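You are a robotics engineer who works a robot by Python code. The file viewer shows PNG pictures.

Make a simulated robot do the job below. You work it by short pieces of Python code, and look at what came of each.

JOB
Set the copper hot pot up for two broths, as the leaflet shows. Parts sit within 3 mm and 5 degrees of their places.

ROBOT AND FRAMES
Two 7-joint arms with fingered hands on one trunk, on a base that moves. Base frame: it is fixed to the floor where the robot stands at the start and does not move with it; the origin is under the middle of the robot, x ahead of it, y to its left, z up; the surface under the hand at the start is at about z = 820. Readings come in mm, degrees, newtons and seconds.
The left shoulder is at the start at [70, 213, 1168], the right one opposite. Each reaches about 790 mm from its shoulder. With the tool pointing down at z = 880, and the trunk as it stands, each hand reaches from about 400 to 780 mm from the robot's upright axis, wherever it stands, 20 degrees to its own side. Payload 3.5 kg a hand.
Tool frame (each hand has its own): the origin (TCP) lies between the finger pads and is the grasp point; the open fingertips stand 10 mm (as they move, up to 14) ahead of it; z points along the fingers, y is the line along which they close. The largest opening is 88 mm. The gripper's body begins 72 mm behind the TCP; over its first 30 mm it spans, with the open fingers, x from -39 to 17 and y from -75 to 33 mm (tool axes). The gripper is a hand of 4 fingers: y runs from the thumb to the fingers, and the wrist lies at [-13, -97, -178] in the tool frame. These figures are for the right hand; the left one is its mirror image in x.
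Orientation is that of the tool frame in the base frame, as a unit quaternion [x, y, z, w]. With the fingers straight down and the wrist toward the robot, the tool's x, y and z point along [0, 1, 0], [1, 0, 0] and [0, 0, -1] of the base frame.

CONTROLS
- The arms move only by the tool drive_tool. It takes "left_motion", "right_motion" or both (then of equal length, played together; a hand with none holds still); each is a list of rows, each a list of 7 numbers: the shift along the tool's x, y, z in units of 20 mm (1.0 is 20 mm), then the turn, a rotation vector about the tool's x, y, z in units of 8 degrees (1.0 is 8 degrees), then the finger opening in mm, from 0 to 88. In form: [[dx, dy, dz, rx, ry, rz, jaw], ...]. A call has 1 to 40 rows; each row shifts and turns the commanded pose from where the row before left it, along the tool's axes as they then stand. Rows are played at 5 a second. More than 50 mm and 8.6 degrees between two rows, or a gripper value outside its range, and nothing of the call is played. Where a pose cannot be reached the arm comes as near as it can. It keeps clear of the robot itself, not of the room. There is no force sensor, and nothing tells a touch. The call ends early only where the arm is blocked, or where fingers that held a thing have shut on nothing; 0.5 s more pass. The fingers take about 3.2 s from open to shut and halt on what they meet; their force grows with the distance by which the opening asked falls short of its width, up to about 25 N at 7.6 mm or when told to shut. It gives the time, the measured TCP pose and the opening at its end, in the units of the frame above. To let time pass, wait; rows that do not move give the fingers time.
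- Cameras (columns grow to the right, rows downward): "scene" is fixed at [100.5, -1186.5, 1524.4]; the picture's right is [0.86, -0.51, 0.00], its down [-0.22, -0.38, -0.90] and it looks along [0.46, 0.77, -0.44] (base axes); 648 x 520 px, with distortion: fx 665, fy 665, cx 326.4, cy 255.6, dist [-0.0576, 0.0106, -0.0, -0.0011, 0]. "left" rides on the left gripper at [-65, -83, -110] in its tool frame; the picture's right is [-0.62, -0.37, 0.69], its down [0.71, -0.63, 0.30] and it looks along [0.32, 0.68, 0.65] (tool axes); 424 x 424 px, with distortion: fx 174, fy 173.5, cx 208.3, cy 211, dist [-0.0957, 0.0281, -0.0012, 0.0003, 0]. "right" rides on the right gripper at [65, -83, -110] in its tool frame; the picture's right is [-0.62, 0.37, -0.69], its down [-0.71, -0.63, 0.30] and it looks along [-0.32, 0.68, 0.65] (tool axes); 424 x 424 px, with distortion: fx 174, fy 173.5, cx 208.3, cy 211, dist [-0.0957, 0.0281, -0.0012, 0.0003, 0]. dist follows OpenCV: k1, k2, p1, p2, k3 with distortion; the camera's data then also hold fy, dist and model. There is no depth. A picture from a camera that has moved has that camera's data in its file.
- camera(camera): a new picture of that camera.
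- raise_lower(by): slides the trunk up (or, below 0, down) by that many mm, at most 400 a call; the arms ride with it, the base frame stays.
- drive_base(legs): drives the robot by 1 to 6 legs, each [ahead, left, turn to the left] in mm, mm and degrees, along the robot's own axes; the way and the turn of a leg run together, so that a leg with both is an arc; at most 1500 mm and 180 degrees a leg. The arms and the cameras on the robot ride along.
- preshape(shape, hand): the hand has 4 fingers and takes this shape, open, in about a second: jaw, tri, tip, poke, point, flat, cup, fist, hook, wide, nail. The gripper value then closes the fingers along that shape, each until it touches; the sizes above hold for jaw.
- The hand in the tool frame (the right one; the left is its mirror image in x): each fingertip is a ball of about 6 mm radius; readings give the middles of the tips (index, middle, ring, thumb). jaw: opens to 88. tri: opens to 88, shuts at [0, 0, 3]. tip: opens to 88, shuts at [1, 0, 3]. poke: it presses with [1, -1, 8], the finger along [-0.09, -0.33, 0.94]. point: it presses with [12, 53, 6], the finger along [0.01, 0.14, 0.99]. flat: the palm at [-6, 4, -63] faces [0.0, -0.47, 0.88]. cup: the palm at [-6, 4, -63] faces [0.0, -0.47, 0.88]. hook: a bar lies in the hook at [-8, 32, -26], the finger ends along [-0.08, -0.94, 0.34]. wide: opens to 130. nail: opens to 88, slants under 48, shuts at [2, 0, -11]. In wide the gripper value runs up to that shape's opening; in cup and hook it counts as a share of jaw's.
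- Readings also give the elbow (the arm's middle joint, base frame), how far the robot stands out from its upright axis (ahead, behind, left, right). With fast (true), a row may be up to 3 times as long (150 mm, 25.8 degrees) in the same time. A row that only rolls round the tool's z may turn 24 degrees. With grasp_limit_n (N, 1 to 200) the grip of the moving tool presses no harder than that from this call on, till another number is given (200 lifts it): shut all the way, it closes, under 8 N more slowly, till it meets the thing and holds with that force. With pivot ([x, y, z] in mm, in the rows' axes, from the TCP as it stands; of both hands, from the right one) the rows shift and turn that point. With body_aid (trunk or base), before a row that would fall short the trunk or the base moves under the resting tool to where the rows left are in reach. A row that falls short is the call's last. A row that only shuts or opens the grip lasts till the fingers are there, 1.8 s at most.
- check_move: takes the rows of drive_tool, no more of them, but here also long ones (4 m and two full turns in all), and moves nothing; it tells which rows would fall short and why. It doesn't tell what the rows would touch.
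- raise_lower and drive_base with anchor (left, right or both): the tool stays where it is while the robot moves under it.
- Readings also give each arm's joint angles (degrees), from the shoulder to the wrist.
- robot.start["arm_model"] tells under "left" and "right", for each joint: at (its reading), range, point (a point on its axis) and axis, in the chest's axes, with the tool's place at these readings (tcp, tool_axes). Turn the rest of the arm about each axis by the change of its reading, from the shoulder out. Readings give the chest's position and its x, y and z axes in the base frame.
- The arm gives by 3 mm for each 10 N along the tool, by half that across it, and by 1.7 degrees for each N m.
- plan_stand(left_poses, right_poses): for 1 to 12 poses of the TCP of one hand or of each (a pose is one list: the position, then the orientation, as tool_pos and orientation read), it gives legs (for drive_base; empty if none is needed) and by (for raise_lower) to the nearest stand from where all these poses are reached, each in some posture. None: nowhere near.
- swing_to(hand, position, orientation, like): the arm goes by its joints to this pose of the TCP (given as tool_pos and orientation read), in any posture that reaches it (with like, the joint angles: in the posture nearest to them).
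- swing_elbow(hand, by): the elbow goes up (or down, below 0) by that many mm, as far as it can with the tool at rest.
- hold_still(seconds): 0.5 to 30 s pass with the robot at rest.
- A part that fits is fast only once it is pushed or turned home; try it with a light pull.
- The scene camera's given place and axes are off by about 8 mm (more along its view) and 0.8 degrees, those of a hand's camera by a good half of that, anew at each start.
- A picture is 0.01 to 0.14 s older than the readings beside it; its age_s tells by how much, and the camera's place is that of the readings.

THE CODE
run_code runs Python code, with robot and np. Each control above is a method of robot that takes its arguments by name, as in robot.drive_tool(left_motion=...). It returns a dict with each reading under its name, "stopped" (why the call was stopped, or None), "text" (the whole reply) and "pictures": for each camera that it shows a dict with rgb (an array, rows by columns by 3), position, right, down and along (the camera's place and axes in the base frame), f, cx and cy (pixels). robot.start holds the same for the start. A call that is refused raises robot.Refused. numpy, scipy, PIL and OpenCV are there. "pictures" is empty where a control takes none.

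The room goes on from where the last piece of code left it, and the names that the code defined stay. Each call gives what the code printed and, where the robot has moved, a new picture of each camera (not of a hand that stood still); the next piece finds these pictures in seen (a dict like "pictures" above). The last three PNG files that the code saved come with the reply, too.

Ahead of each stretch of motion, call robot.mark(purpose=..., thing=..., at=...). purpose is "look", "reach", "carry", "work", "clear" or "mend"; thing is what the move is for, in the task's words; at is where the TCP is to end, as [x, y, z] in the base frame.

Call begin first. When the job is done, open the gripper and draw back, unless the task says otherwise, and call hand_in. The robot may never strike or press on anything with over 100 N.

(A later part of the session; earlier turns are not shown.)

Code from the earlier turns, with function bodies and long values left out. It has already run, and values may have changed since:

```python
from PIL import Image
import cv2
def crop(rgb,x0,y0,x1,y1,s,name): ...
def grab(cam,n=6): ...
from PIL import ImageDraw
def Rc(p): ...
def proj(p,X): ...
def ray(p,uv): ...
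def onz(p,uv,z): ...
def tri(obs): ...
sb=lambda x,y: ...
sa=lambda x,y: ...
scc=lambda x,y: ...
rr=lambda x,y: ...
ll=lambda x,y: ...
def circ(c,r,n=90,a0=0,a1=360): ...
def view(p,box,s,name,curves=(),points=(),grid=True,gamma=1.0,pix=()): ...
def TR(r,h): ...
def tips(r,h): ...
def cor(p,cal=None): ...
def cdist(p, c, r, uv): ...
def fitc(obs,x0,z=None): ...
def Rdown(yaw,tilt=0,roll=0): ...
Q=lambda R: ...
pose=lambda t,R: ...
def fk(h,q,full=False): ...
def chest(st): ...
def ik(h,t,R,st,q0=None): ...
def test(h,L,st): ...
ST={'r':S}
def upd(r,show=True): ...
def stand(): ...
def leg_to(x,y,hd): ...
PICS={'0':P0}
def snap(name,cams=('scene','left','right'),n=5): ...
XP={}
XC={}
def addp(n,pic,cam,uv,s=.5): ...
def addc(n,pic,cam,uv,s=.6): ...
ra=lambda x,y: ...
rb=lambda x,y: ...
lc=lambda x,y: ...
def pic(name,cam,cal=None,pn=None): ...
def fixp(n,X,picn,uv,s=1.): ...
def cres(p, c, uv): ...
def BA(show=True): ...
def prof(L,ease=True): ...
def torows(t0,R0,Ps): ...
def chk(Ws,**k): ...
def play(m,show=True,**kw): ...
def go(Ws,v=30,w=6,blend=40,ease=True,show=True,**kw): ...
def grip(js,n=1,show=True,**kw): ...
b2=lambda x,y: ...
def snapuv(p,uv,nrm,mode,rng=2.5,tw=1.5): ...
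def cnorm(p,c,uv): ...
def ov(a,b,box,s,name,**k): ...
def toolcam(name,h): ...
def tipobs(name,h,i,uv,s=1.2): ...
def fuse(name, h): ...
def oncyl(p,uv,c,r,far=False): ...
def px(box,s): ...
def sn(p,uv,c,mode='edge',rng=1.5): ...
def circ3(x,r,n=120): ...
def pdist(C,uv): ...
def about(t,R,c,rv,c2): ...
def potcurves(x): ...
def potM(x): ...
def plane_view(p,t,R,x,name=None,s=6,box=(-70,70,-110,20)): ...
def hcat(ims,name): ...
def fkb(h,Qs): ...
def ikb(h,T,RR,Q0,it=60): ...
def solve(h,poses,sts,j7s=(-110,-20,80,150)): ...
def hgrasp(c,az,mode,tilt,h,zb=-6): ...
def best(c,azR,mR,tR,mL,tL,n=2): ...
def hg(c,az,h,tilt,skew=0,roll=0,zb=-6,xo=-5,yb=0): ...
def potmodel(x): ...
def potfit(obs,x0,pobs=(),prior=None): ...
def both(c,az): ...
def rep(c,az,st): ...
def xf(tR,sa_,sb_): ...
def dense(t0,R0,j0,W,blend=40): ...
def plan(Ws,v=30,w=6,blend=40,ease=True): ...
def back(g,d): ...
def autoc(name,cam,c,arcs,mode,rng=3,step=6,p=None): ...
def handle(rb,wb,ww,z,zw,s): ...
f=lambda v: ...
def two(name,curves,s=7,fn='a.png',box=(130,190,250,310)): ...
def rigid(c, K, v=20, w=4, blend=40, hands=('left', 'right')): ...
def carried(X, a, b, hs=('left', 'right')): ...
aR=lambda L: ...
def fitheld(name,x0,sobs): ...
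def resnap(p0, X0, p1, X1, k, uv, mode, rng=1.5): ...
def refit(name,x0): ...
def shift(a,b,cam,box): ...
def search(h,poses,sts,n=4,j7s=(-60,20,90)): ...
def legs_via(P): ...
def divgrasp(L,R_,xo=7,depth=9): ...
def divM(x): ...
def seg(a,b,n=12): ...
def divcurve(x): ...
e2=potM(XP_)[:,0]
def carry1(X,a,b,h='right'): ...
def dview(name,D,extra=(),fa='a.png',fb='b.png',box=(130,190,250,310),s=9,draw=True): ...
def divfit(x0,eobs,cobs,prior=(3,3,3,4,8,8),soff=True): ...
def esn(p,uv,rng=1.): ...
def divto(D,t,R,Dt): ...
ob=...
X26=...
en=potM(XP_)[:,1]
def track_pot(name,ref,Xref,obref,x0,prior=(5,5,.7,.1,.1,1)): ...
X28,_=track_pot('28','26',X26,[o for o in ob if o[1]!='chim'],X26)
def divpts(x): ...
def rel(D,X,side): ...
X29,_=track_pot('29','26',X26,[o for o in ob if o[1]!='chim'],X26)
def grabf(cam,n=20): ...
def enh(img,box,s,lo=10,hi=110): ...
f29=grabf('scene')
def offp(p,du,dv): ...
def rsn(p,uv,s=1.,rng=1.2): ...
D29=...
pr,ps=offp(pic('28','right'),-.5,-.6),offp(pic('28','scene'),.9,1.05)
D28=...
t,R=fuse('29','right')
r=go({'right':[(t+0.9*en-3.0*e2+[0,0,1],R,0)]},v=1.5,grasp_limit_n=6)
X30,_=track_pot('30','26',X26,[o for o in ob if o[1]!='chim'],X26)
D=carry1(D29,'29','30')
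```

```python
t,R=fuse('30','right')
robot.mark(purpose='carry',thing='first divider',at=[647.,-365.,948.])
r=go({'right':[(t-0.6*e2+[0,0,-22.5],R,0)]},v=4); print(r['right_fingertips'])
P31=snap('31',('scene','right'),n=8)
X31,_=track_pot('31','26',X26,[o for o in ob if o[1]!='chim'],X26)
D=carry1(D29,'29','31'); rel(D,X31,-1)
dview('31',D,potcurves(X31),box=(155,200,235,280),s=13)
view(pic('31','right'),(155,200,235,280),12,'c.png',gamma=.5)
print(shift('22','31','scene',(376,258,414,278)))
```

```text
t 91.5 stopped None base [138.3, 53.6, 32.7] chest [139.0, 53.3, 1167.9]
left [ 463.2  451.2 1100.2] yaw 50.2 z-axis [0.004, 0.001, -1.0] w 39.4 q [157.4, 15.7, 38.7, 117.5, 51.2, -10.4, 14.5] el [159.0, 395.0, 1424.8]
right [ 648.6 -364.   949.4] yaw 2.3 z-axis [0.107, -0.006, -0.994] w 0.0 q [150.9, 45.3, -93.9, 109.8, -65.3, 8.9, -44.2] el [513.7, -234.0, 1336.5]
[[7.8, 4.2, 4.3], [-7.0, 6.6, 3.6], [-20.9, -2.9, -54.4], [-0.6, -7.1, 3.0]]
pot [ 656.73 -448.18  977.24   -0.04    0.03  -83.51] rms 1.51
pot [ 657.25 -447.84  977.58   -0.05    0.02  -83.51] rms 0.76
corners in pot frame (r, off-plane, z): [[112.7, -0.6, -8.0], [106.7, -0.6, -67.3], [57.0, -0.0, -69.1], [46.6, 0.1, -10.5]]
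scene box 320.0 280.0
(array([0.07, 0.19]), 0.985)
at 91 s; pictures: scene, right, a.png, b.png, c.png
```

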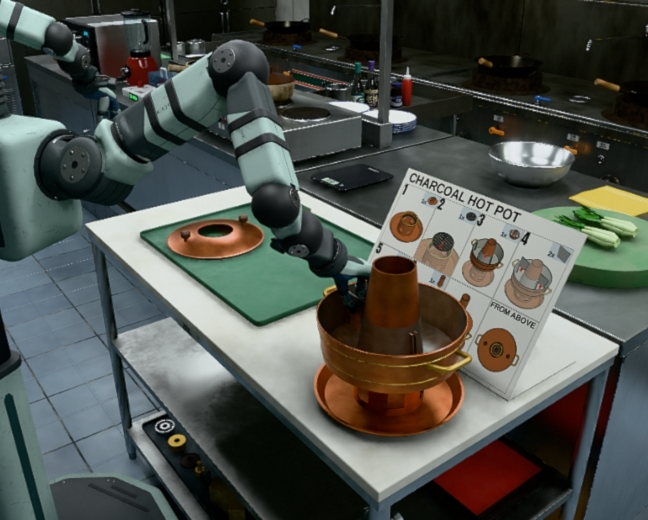

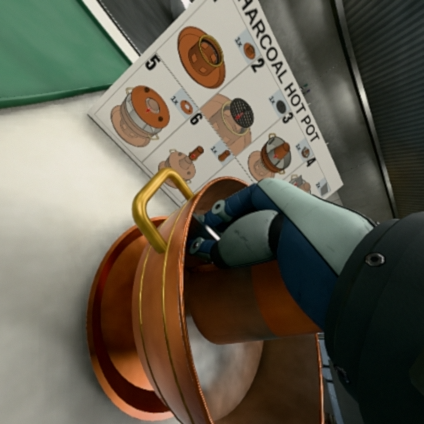

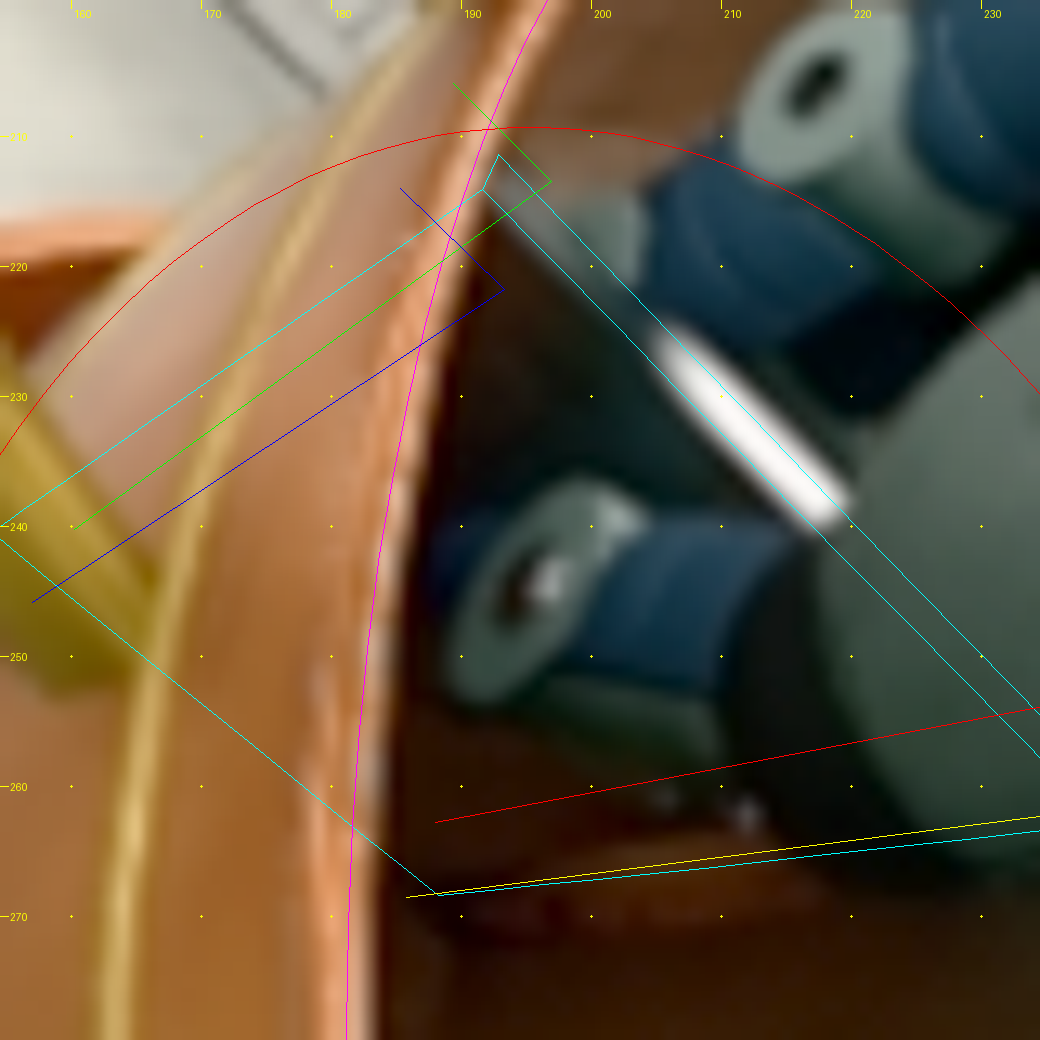

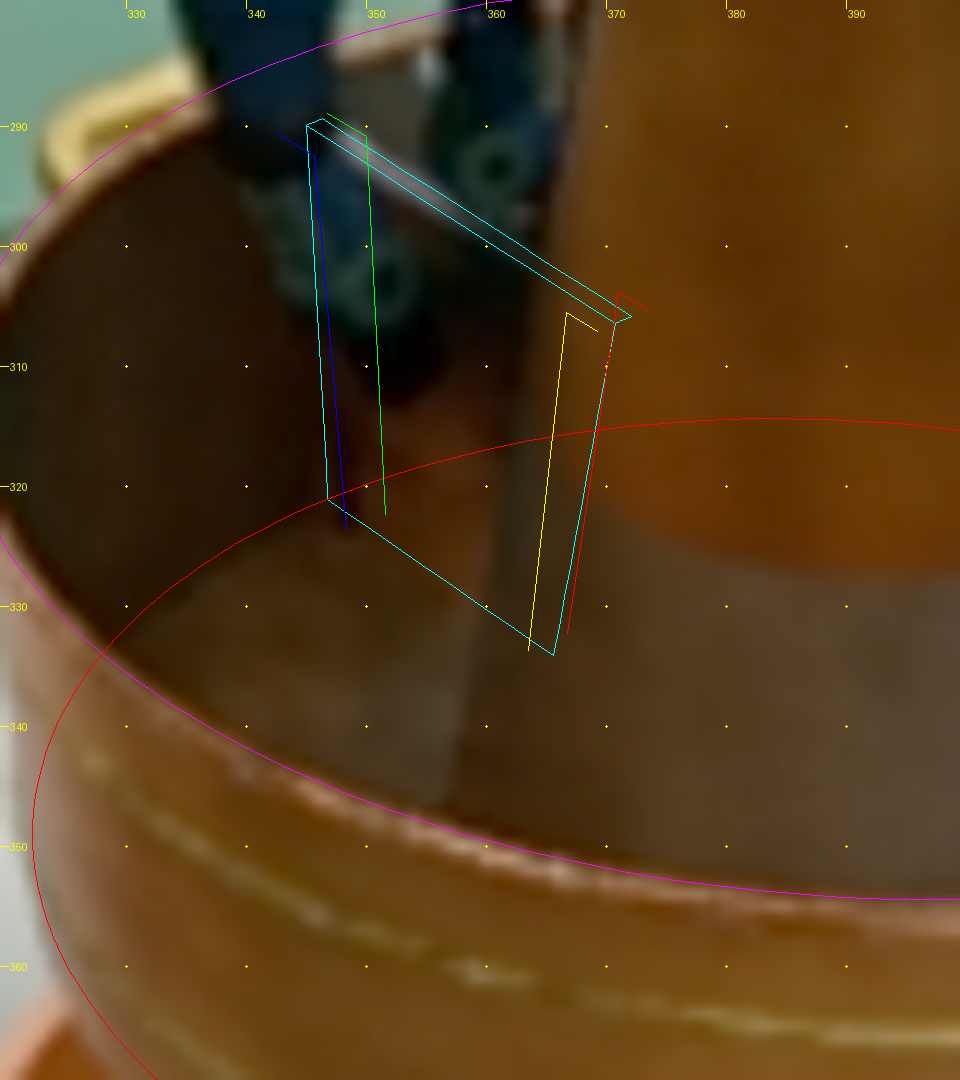

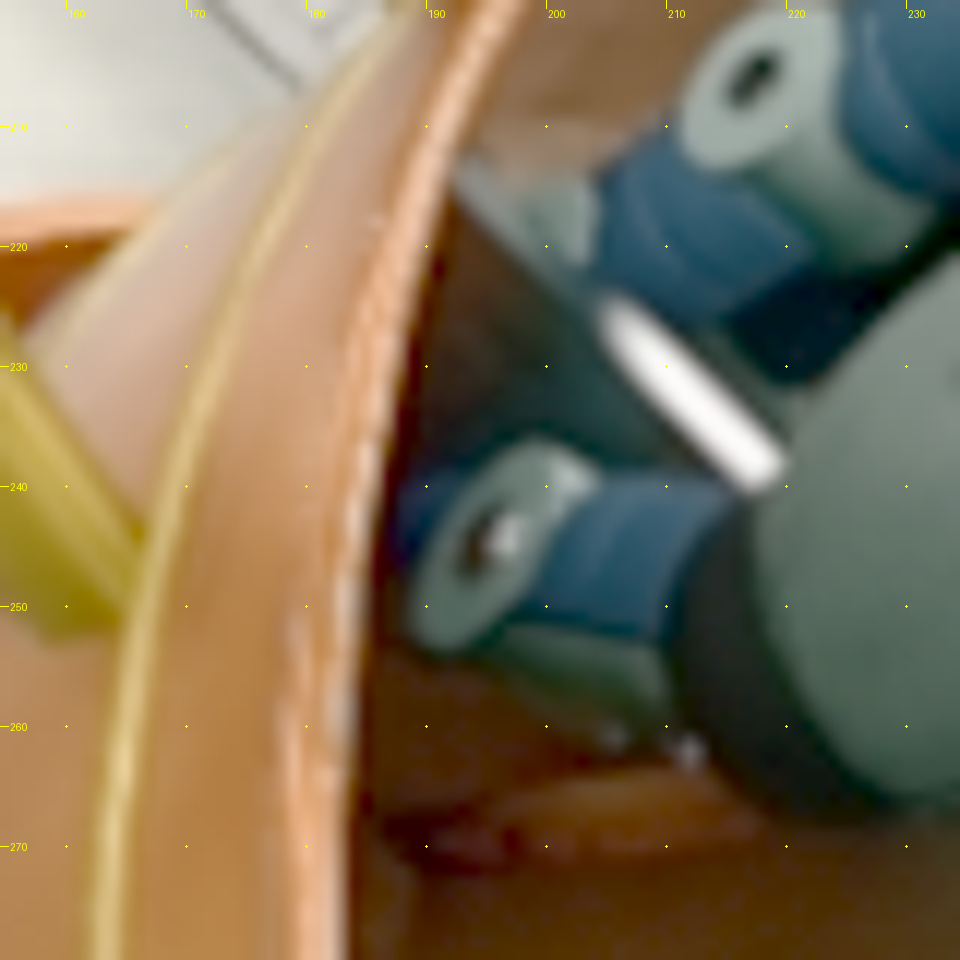

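```python
robot.mark(purpose='clear',thing='first divider',at=[650.,-355.,1020.])
t,R=fuse('31','right')
r=grip({'right':18},1,show=False)
ST['r']=dict(r); ST['r']['right_tool_pos']=t
r=go({'right':[(t+[0,1,45],R,18),(t+[3,10,72],R,18)]},v=18,blend=15)
P32=snap('32',('scene','right'),n=8)
X32,_=track_pot('32','26',X26,ob,X26)
DTL=np.r_[X32[:3]-81.3*e2+[0,0,-9.9],0,0,6.5]
dview('32',DTL,potcurves(X32),box=(105,200,225,320),s=9)
hcat([view(pic('32','right'),(110,215,210,305),9,None,gamma=.6),enh(PICS['32']['scene']['rgb'],(335,280,375,340),14,0,130)],'c.png')
```

```text
t 94.7 stopped None base [138.3, 53.6, 32.7] chest [139.1, 53.5, 1167.9]
left [ 463.5  451.2 1100. ] yaw 50.2 z-axis [0.004, 0.001, -1.0] w 39.4 q [157.4, 15.6, 38.7, 117.5, 51.3, -10.4, 14.5] el [157.2, 393.9, 1426.2]
right [ 652.5 -354.  1020.8] yaw 2.3 z-axis [0.107, 0.002, -0.994] w 17.6 q [152.8, 34.4, -99.9, 111.7, -68.6, 1.4, -37.4] el [499.0, -193.7, 1373.9]
pot [ 656.13 -450.16  977.32   -0.04    0.03  -83.5 ] rms 1.01
pot [ 656.21 -450.04  977.39   -0.04    0.03  -83.49] rms 0.74
scene box 320.0 280.0
at 95 s; pictures: scene, right, a.png, b.png, c.png
```

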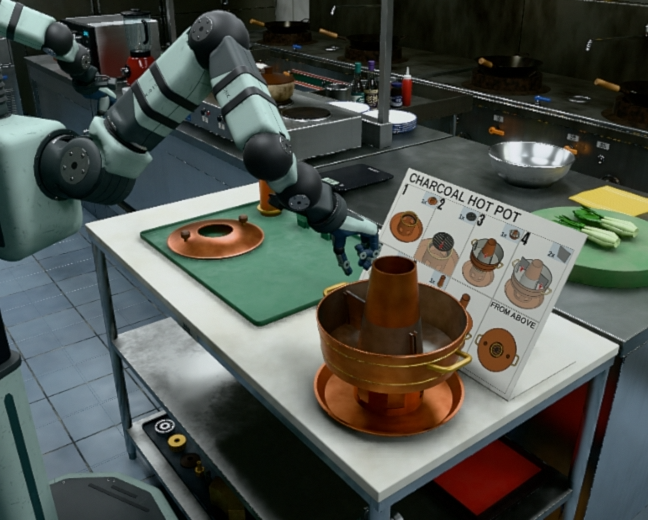

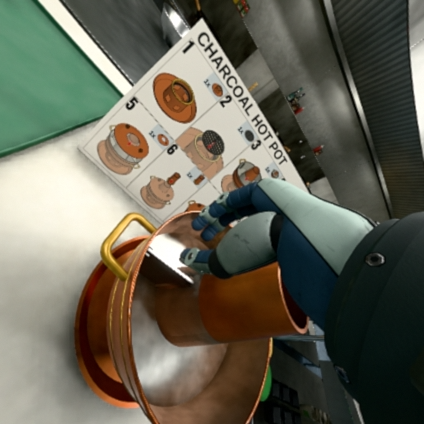

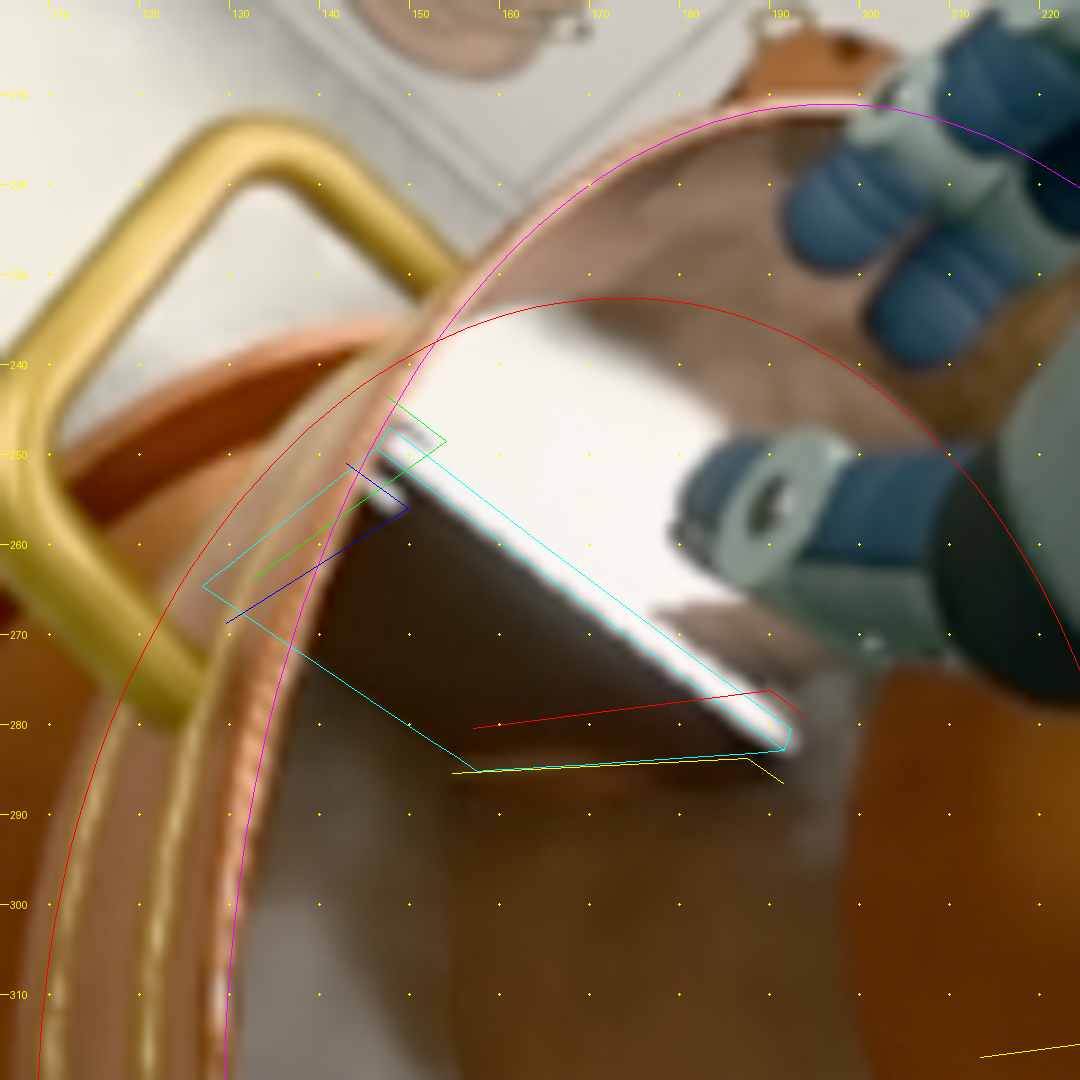

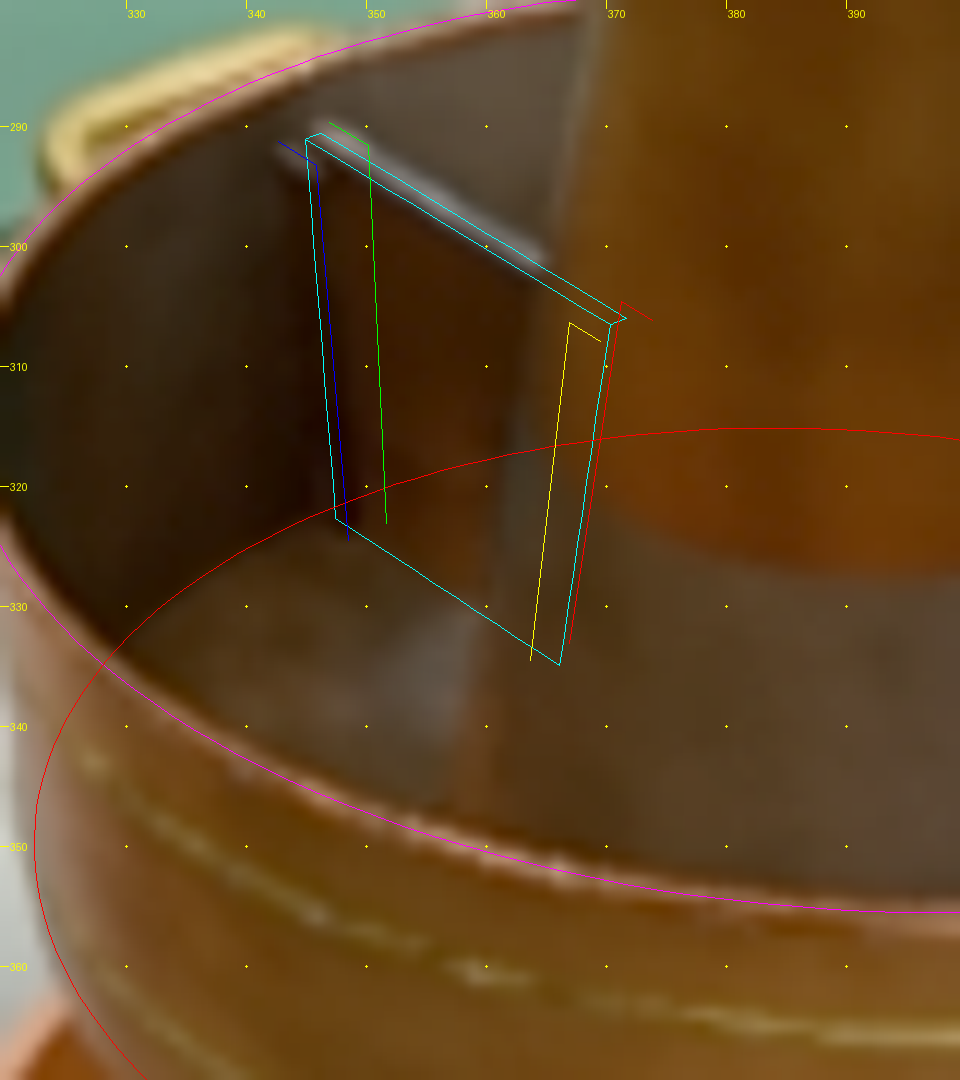

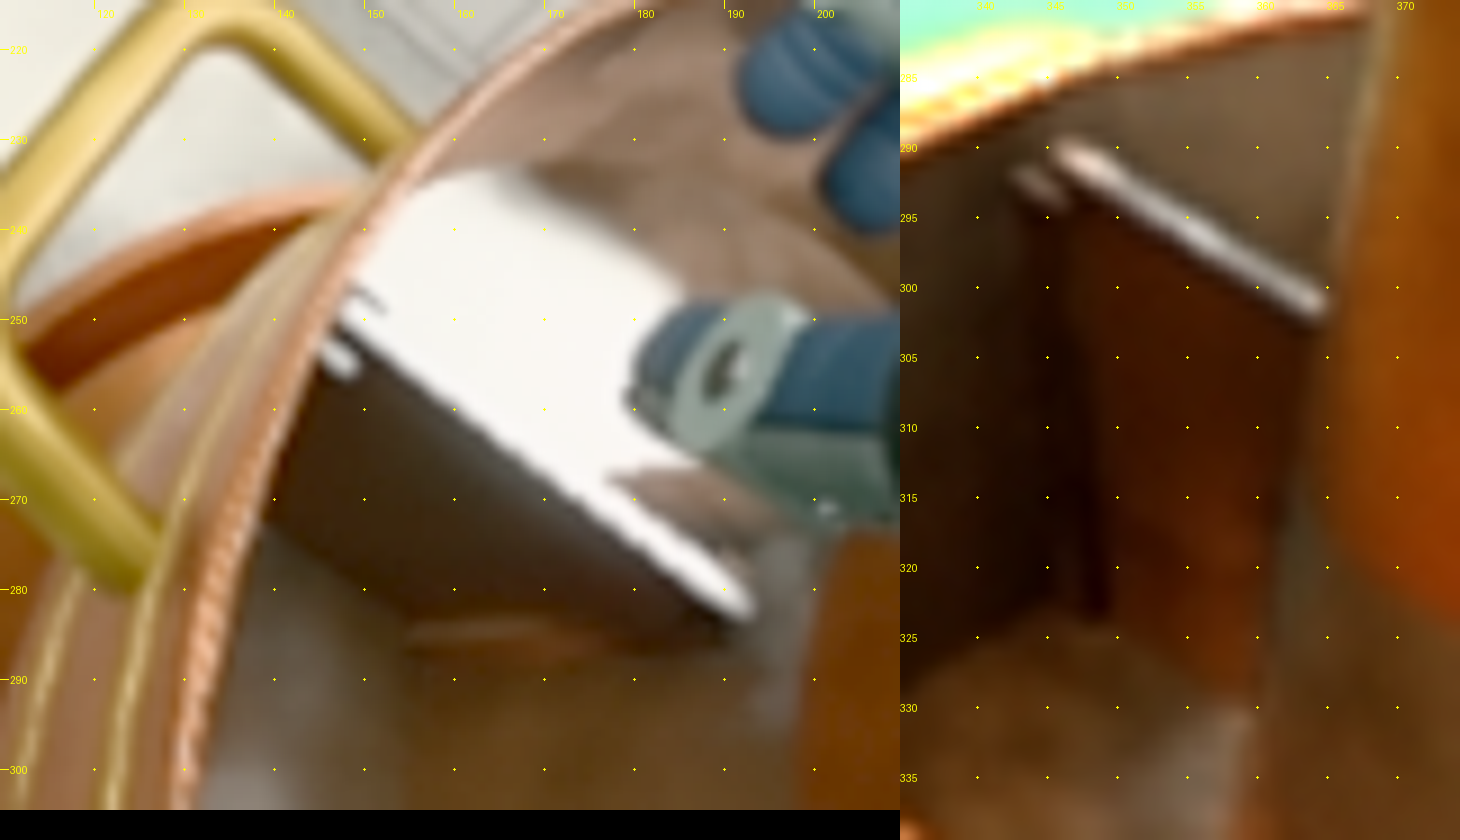

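```python
addp('div1L','22','right',(72.6,137.3)); addp('div1R','22','right',(135.6,200.5)); addp('div2L','22','right',(162.6,226.3)); addp('div2BL','22','right',(140.3,244.8))
addp('div1BL','22','right',(68,179.3)); addp('div1BR','22','right',(106.5,214.8)); addp('div1BR','11','right',(85,101.6)); addp('div1BR','22','scene',(308,228.5)); addp('div1BL','22','scene',(296.6,223.3),.8); addp('div2BR','22','scene',(332.6,241))
BA(['div1L','div1R','div1BL','div1BR','div2L','div2R','div2BL','div2BR','st'])
g1=divgrasp(XP['div1L'],XP['div1R'],3,8); fuse('32','right'); print(g1[0])
W={'right':[([700,-200,1040],Rdown(5),18),(g1[0]+[-20,-30,110],g1[1],18),(g1[0]+[0,0,60],g1[1],18),(g1[0]+[0,0,24],g1[1],18)]}
chk(W,v=36)
Rg=Rdown(2.3,-6)
for nm,P in dict(far=[([745,-200,1050],Rdown(4,-3),0),([750,-450,1050],Rg,0),([720,-535,1050],Rg,0),([667,-530,1050],Rg,0)],near=[([680,-200,1050],Rdown(4,-3),0),([560,-380,1050],Rg,0),([570,-530,1050],Rg,0),([667,-530,1050],Rg,0)],
   over=[([720,-200,1110],Rdown(4,-3),0),([690,-420,1130],Rg,0),([668,-530,1130],Rg,0)]).items():
    print(nm); chk({'right':W['right']+[(g1[0]+[0,0,80],g1[1],0)]+P+[([667,-530,959],Rg,0)]},v=50,ease=False,blend=30)
```

```text
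cal scene [-4.1   3.24 14.08 -0.13 -0.13 -0.09] sd [1.71 1.78 2.45 0.08 0.07 0.08]
cal left [-1.33  0.91 -7.69 -0.17 -0.3  -0.29] sd [0.79 0.67 0.82 0.1  0.12 0.1 ]
cal right [ 2.92  1.89 -1.45 -0.13 -0.3  -0.27] sd [0.55 0.46 0.61 0.09 0.09 0.08]
p div1BL [874.82 265.97 823.61] sd [1.39 1.35 3.02]
p div1BR [880.76 215.8  825.5 ] sd [0.86 0.8  1.51]
p div1L [874.78 273.11 883.84] sd [0.81 0.84 0.95]
p div1R [883.26 207.8  883.99] sd [0.73 0.64 0.97]
p div2BL [887.25 166.69 824.77] sd [0.72 0.61 1.25]
p div2BR [894.66 116.95 824.59] sd [0.89 0.69 1.54]
p div2L [888.29 175.14 883.65] sd [0.64 0.57 0.89]
p div2R [896.59 109.17 883.58] sd [0.72 0.54 0.96]
c st [ 657.42 -450.83  904.26   60.25] sd [0.61 0.6  0.81 0.25]
bad [(('P', 'div1L', '0', 'left'), 0.78), (('P', 'div1R', '0', 'left'), 0.97), (('P', 'div2L', '0', 'left'), 0.81), (('P', 'div2R', '0', 'left'), 0.79), (('P', 'leafBL', '0', 'right'), 0.66), (('P', 'div1L', '1', 'right'), 0.55), (('P', 'logo', '1', 'left'), 0.5), (('P', 'lth0', '0', 'scene'), 0.62), (('P', 'rth2', '2', 'scene'), 0.98), (('P', 'tip2right0', '2', 'right'), 0.52), (('P', 'tip2right1', '2', 'right'), 0.64), (('P', 'rri4', '4', 'scene'), 0.7), (('P', 'tNL', '7', 'right'), 0.53), (('P', 'tip11right0', '11', 'right'), 0.67), (('P', 'tip11right1', '11', 'right'), 0.64), (('C', 'rim', '0', 'left'), 0.58), (('C', 'st', '0', 'right'), 0.52), (('C', 'dish', '0', 'scene'), 0.85), (('C', 'dish', '0', 'right'), 0.68), (('C', 'lid', '0', 'left'), 0.86), (('C', 'lid', '0', 'right'), 0.74), (('C', 'hole', '0', 'scene'), 0.5), (('C', 'grate', '0', 'right'), 0.57), (('C', 'grate', '1', 'left'), 0.54), (('C', 'lid', '1', 'right'), 0.61), (('C', 'lid', '1', 'left'), 0.83), (('C', 'rim', '2', 'right'), 0.53), (('C', 'rim', '7', 'right'), 0.59), (('C', 'chim', '7', 'right'),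 0.62), (('C', 'rim9', '9', 'right'), 0.52), (('C', 'chim9', '9', 'right'), 0.54), (('C', 'rim9', '11', 'left'), 0.76), (('C', 'hole', '10', 'left'), 0.67)]
[878.63 243.43 875.92]
22 rows; every row is in reach
right fingertips at the last pose, as now bent (base frame): [[894.0, 251.0, 894.0], [896.0, 237.0, 894.0], [877.0, 221.0, 944.0], [864.0, 240.0, 894.0]]
far
34 rows; right hand would fall short: row 32 (row 32: joint 1, 5 at its end (1 is at the shoulder); short by 21.0 mm and 0.0 degrees; another posture of the arm reaches the last pose; with body_aid the robot looks for a place from which the rows are in reach)
right fingertips at the last pose, as now bent (base frame): [[681.0, -523.0, 958.0], [682.0, -537.0, 958.0], [656.0, -552.0, 1006.0], [651.0, -531.0, 955.0]]
near
36 rows; right hand would fall short: row 32 (row 32: joint 1, 5 at its end (1 is at the shoulder); short by 34.0 mm and 0.0 degrees; another posture of the arm reaches the last pose; with body_aid the robot looks for a place from which the rows are in reach)
right fingertips at the last pose, as now bent (base frame): [[682.0, -523.0, 958.0], [682.0, -537.0, 958.0], [656.0, -551.0, 1006.0], [651.0, -531.0, 955.0]]
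over
35 rows; right hand would fall short: row 32 (row 32: joint 1, 5 at its end (1 is at the shoulder); short by 44.0 mm and 0.0 degrees; another posture of the arm reaches the last pose; with body_aid the robot looks for a place from which the rows are in reach)
right fingertips at the last pose, as now bent (base frame): [[681.0, -523.0, 958.0], [682.0, -537.0, 958.0], [656.0, -552.0, 1005.0], [651.0, -531.0, 954.0]]
at 95 s; pictures: scene
```

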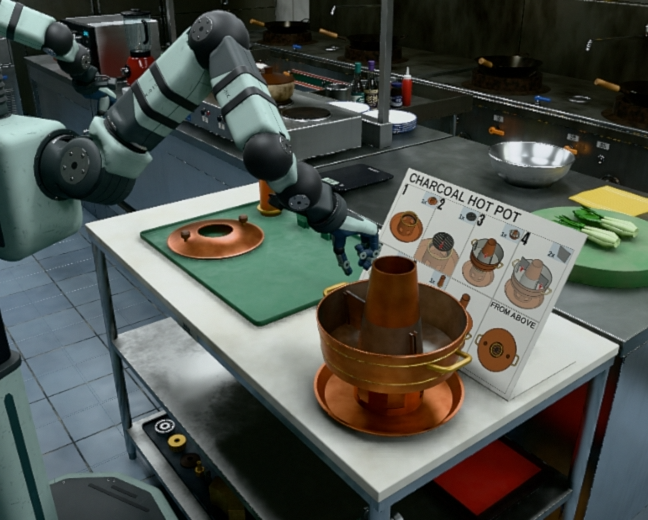

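```python
robot.mark(purpose='reach',thing='second divider',at=[float(v) for v in g1[0]])
r=go(W,v=36); print(r['right_fingertips'])
P33=snap('33',('scene','right'))
D1=np.r_[(XP['div1L']+XP['div1R'])/2,0,0,7.3]
t,R=toolcam('33','right'); print(t)
view(pic('33','right'),(130,190,250,310),9,'a.png',curves=[divcurve(D1)],points=list(t+np.array(r['right_fingertips'])@R.T),gamma=.7)
view(pic('33','right'),(0,0,212,424),3,'b.png',curves=[circ(XC[n],XC[n][3]) for n in ('exttop',)],gamma=.7)
```

```text
t 100.2 stopped None base [138.3, 53.6, 32.7] chest [140.9, 56.0, 1168.1]
left [ 463.5  451.2 1100.4] yaw 50.2 z-axis [0.004, 0.001, -1.0] w 39.4 q [157.7, 15.7, 38.9, 118.0, 51.4, -10.4, 14.8] el [156.8, 394.6, 1426.2]
right [881.6 242.6 896.4] yaw 7.1 z-axis [0.003, -0.008, -1.0] w 17.6 q [100.9, -8.8, -24.4, 44.0, -4.5, -26.2, 40.0] el [540.2, 100.4, 1199.0]
[[7.5, 15.0, 2.4], [-7.4, 14.9, 3.6], [-21.2, -5.8, -47.5], [0.6, -15.7, 3.4]]
[879.63 242.33 896.33]
at 100 s; pictures: scene, right, a.png, b.png
```

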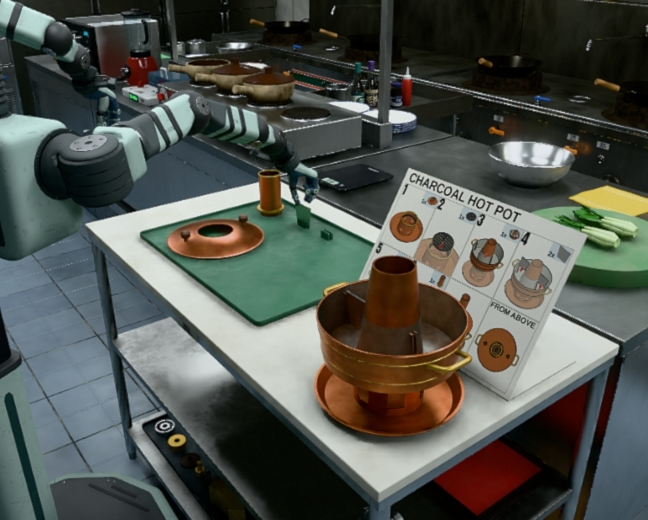

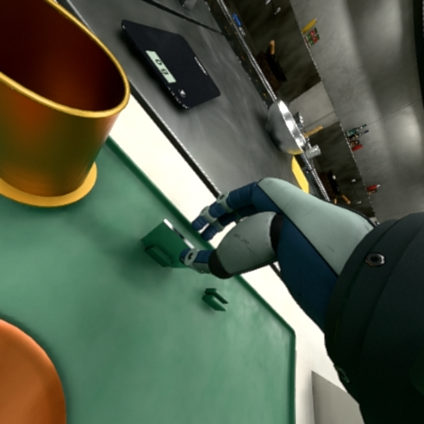

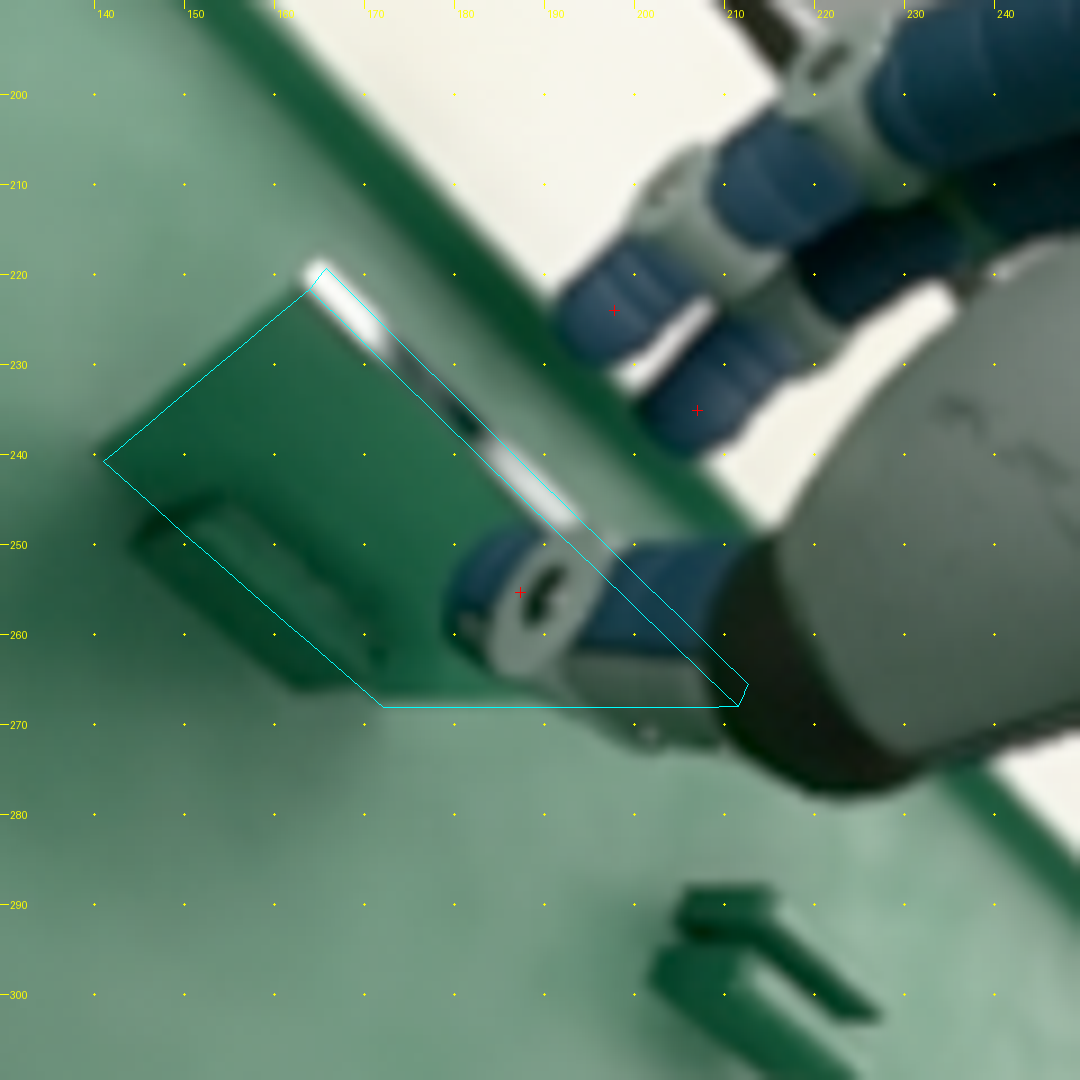

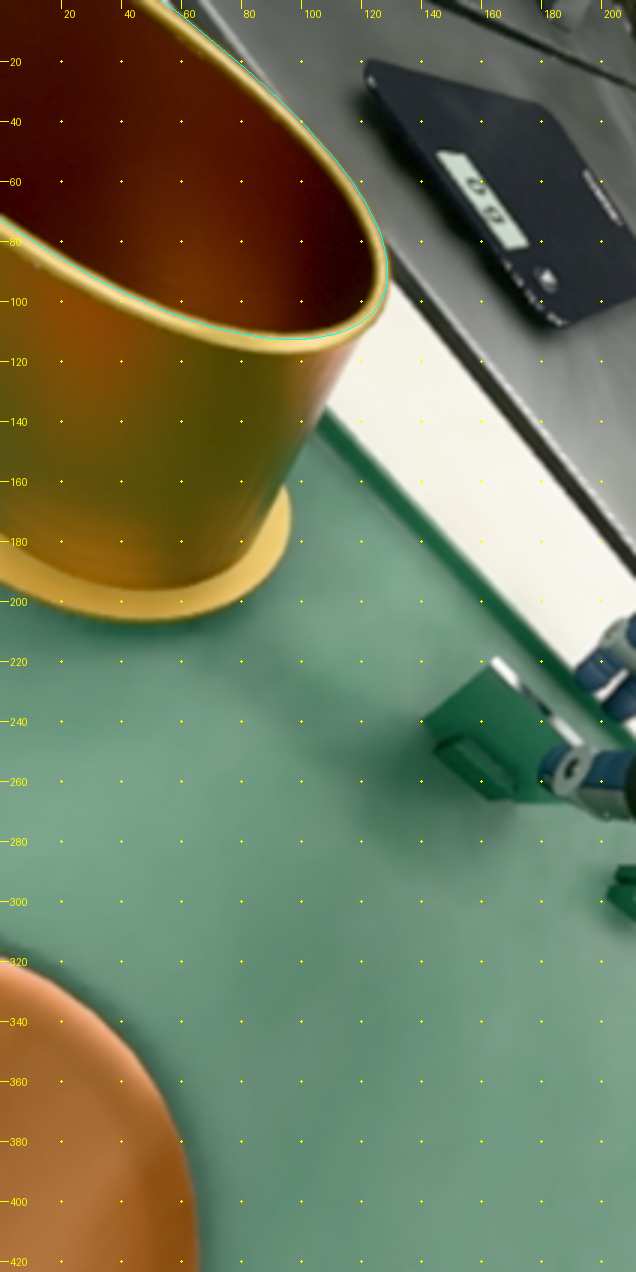

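```python
fuse('33','right'); Rg=Rdown(3.5,-5); tg=D1[:3]+Rdown(7.3)@[4.5,1.0,8.5]
r=go({'right':[(tg,Rg,13)]},v=7,w=2.5,show=False)
r=grip({'right':0},2,grasp_limit_n=10); print(r['right_fingertips'])
P34=snap('34',('scene','right')); t,R=fuse('34','right')
view(pic('34','right'),(130,190,250,310),9,'c.png',curves=[divcurve(D1)],gamma=.7)
robot.mark(purpose='carry',thing='second divider',at=[667.,-528.,959.])
cur=stand()
for hd in (12,5,-2):
    S3=(cur[0],cur[1],hd,cur[3]); mid=xf(([720,-230,1050],Rdown(-8,-5)),S3,cur); print(hd,mid[0])
    P=[([745,-430,1050],Rdown(2.3,-6)),([725,-535,1050],Rdown(2.3,-6)),([667,-530,1050],Rdown(2.3,-6)),([667,-530,959],Rdown(2.3,-6))]
    chk({'right':[(t+[0,0,80],R,0),mid+(0,)]+[xf(p,S3,cur)+(0,) for p in P]},v=40,ease=False,blend=30)
    print(ik('right',P[-1][0],P[-1][1],S3,[150,30,-70,100,-40,-5,-30]))
```

```text
t 103.0 stopped None base [138.3, 53.6, 32.7] chest [141.0, 56.2, 1168.1]
left [ 463.5  451.3 1100.2] yaw 50.2 z-axis [0.004, 0.001, -1.0] w 39.4 q [157.7, 15.7, 38.9, 118.0, 51.4, -10.4, 14.8] el [156.8, 394.6, 1426.2]
right [878.2 245.  874.6] yaw 3.9 z-axis [0.08, 0.007, -0.997] w 0.1 q [98.9, -12.0, -24.7, 47.2, 1.7, -20.1, 43.7] el [531.6, 113.0, 1184.4]
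[[6.8, 5.5, 2.6], [-6.3, 4.5, 3.2], [-21.5, -5.9, -48.8], [0.7, -5.7, 2.3]]
12 [ 782.69   -6.08 1050.  ]
20 rows; every row is in reach
right fingertips at the last pose, as now bent (base frame): [[841.0, -298.0, 957.0], [847.0, -311.0, 957.0], [837.0, -330.0, 1007.0], [834.0, -309.0, 957.0]]
(array([144.57,  55.26, -54.72,  67.09, -43.73, -18.46, -33.39]), np.float64(3.9114187158764295e-05))
5 [ 785.16   72.9  1050.  ]
19 rows; every row is in reach
right fingertips at the last pose, as now bent (base frame): [[879.0, -210.0, 957.0], [886.0, -222.0, 957.0], [878.0, -242.0, 1007.0], [873.0, -221.0, 957.0]]
(array([135.64,  50.26, -39.43,  66.05, -38.67, -19.55, -33.65]), np.float64(6.484483701768588e-05))
-2 [ 777.99  151.59 1050.  ]
17 rows; every row is in reach
right fingertips at the last pose, as now bent (base frame): [[906.0, -118.0, 957.0], [914.0, -129.0, 957.0], [909.0, -150.0, 1007.0], [901.0, -130.0, 957.0]]
(array([126.44,  43.84, -27.76,  62.03, -36.87, -20.41, -30.93]), np.float64(0.0004545920609469518))
at 103 s; pictures: scene, right, c.png
```

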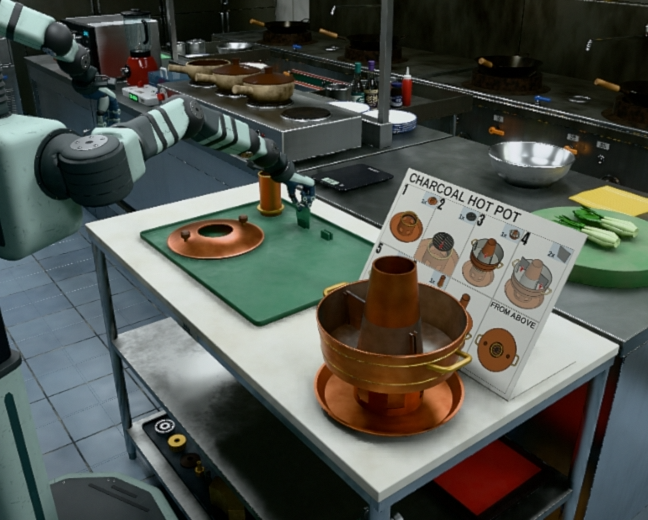

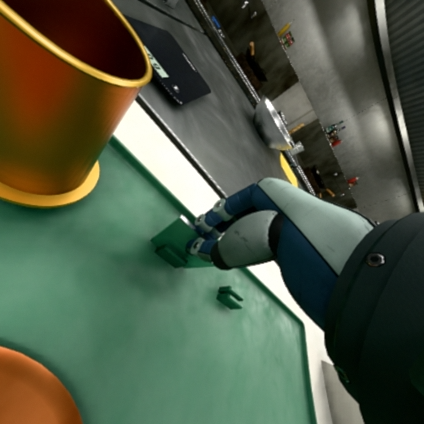

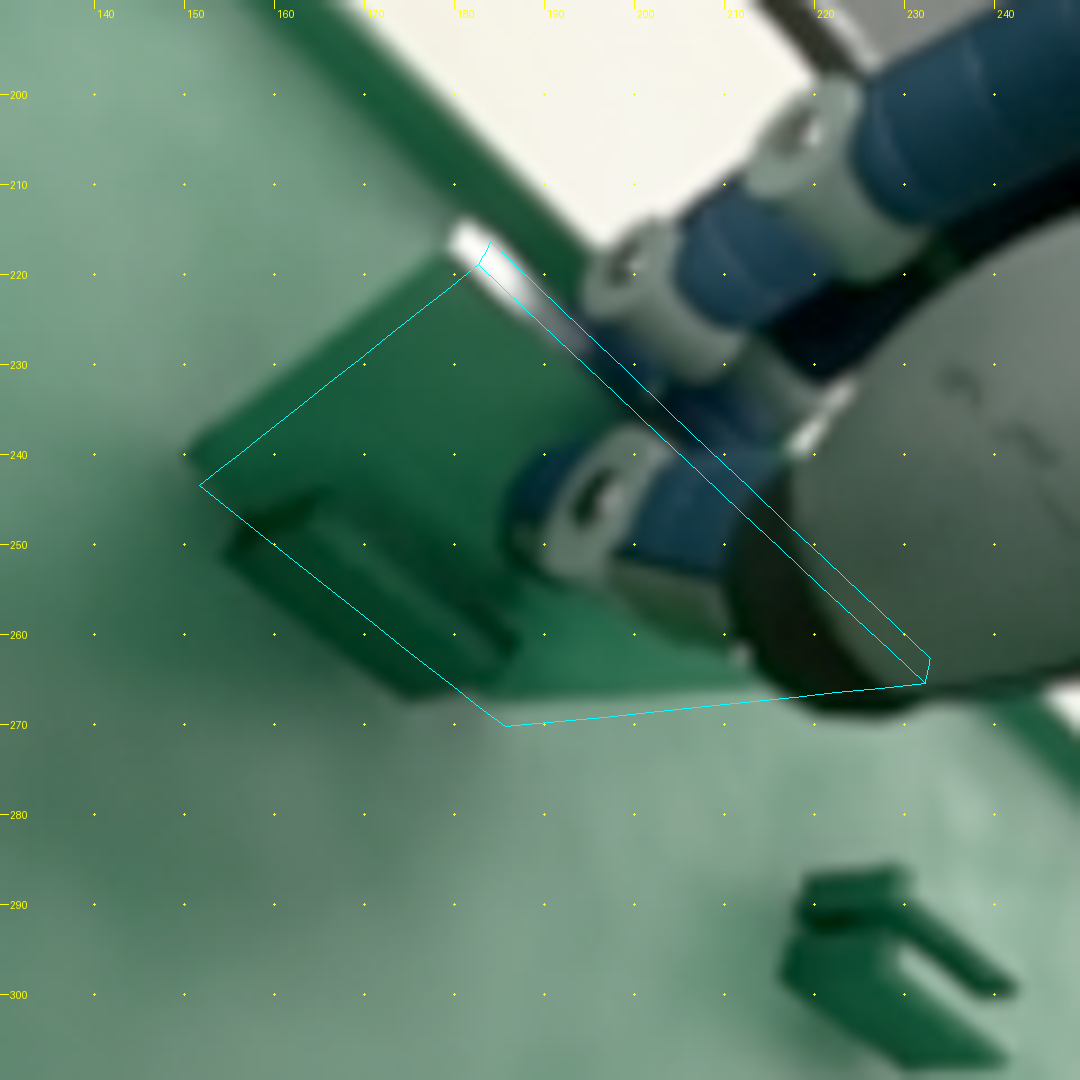

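```python
S3=(cur[0],cur[1],8,cur[3]); mid=xf(([720,-230,1050],Rdown(-4,-5)),S3,cur)
go({'right':[(t+[0,0,80],R,0),mid+(0,)]},v=28,blend=40,show=False)
P35=snap('35',('scene','right'))
r=upd(robot.drive_base(legs=[leg_to(*S3[:3])])); print(r['right_fingertips'])
P36=snap('36',('scene','right','left'))
D=carry1(D1+[0,2.7,0,0,0,0],'34','36'); print(D); dview('36',D)
view(pic('35','right'),(130,190,250,310),9,'c.png',gamma=.7)
```

```text
t 107.9 stopped None base [137.8, 56.9, 8.5] chest [140.8, 54.4, 1168.0]
left [ 598.8  281.1 1099. ] yaw 25.7 z-axis [0.004, -0.0, -1.0] w 39.4 q [157.5, 15.6, 38.8, 117.8, 51.3, -10.4, 14.7] el [296.4, 353.5, 1428.2]
right [ 720.7 -227.7 1051.3] yaw -3.9 z-axis [0.092, -0.007, -0.996] w 0.0 q [146.5, -5.2, -38.4, 110.5, -29.9, 2.5, 1.8] el [417.2, -105.9, 1402.5]
[[7.3, 4.8, 3.8], [-8.6, 5.0, 3.0], [-20.9, -3.6, -55.2], [-0.9, -6.0, 2.2]]
[ 720.95 -233.05 1058.86   -0.19   -0.64   -0.44]
scene box 310.0 190.0
at 108 s; pictures: scene, right, left, a.png, b.png, c.png
```

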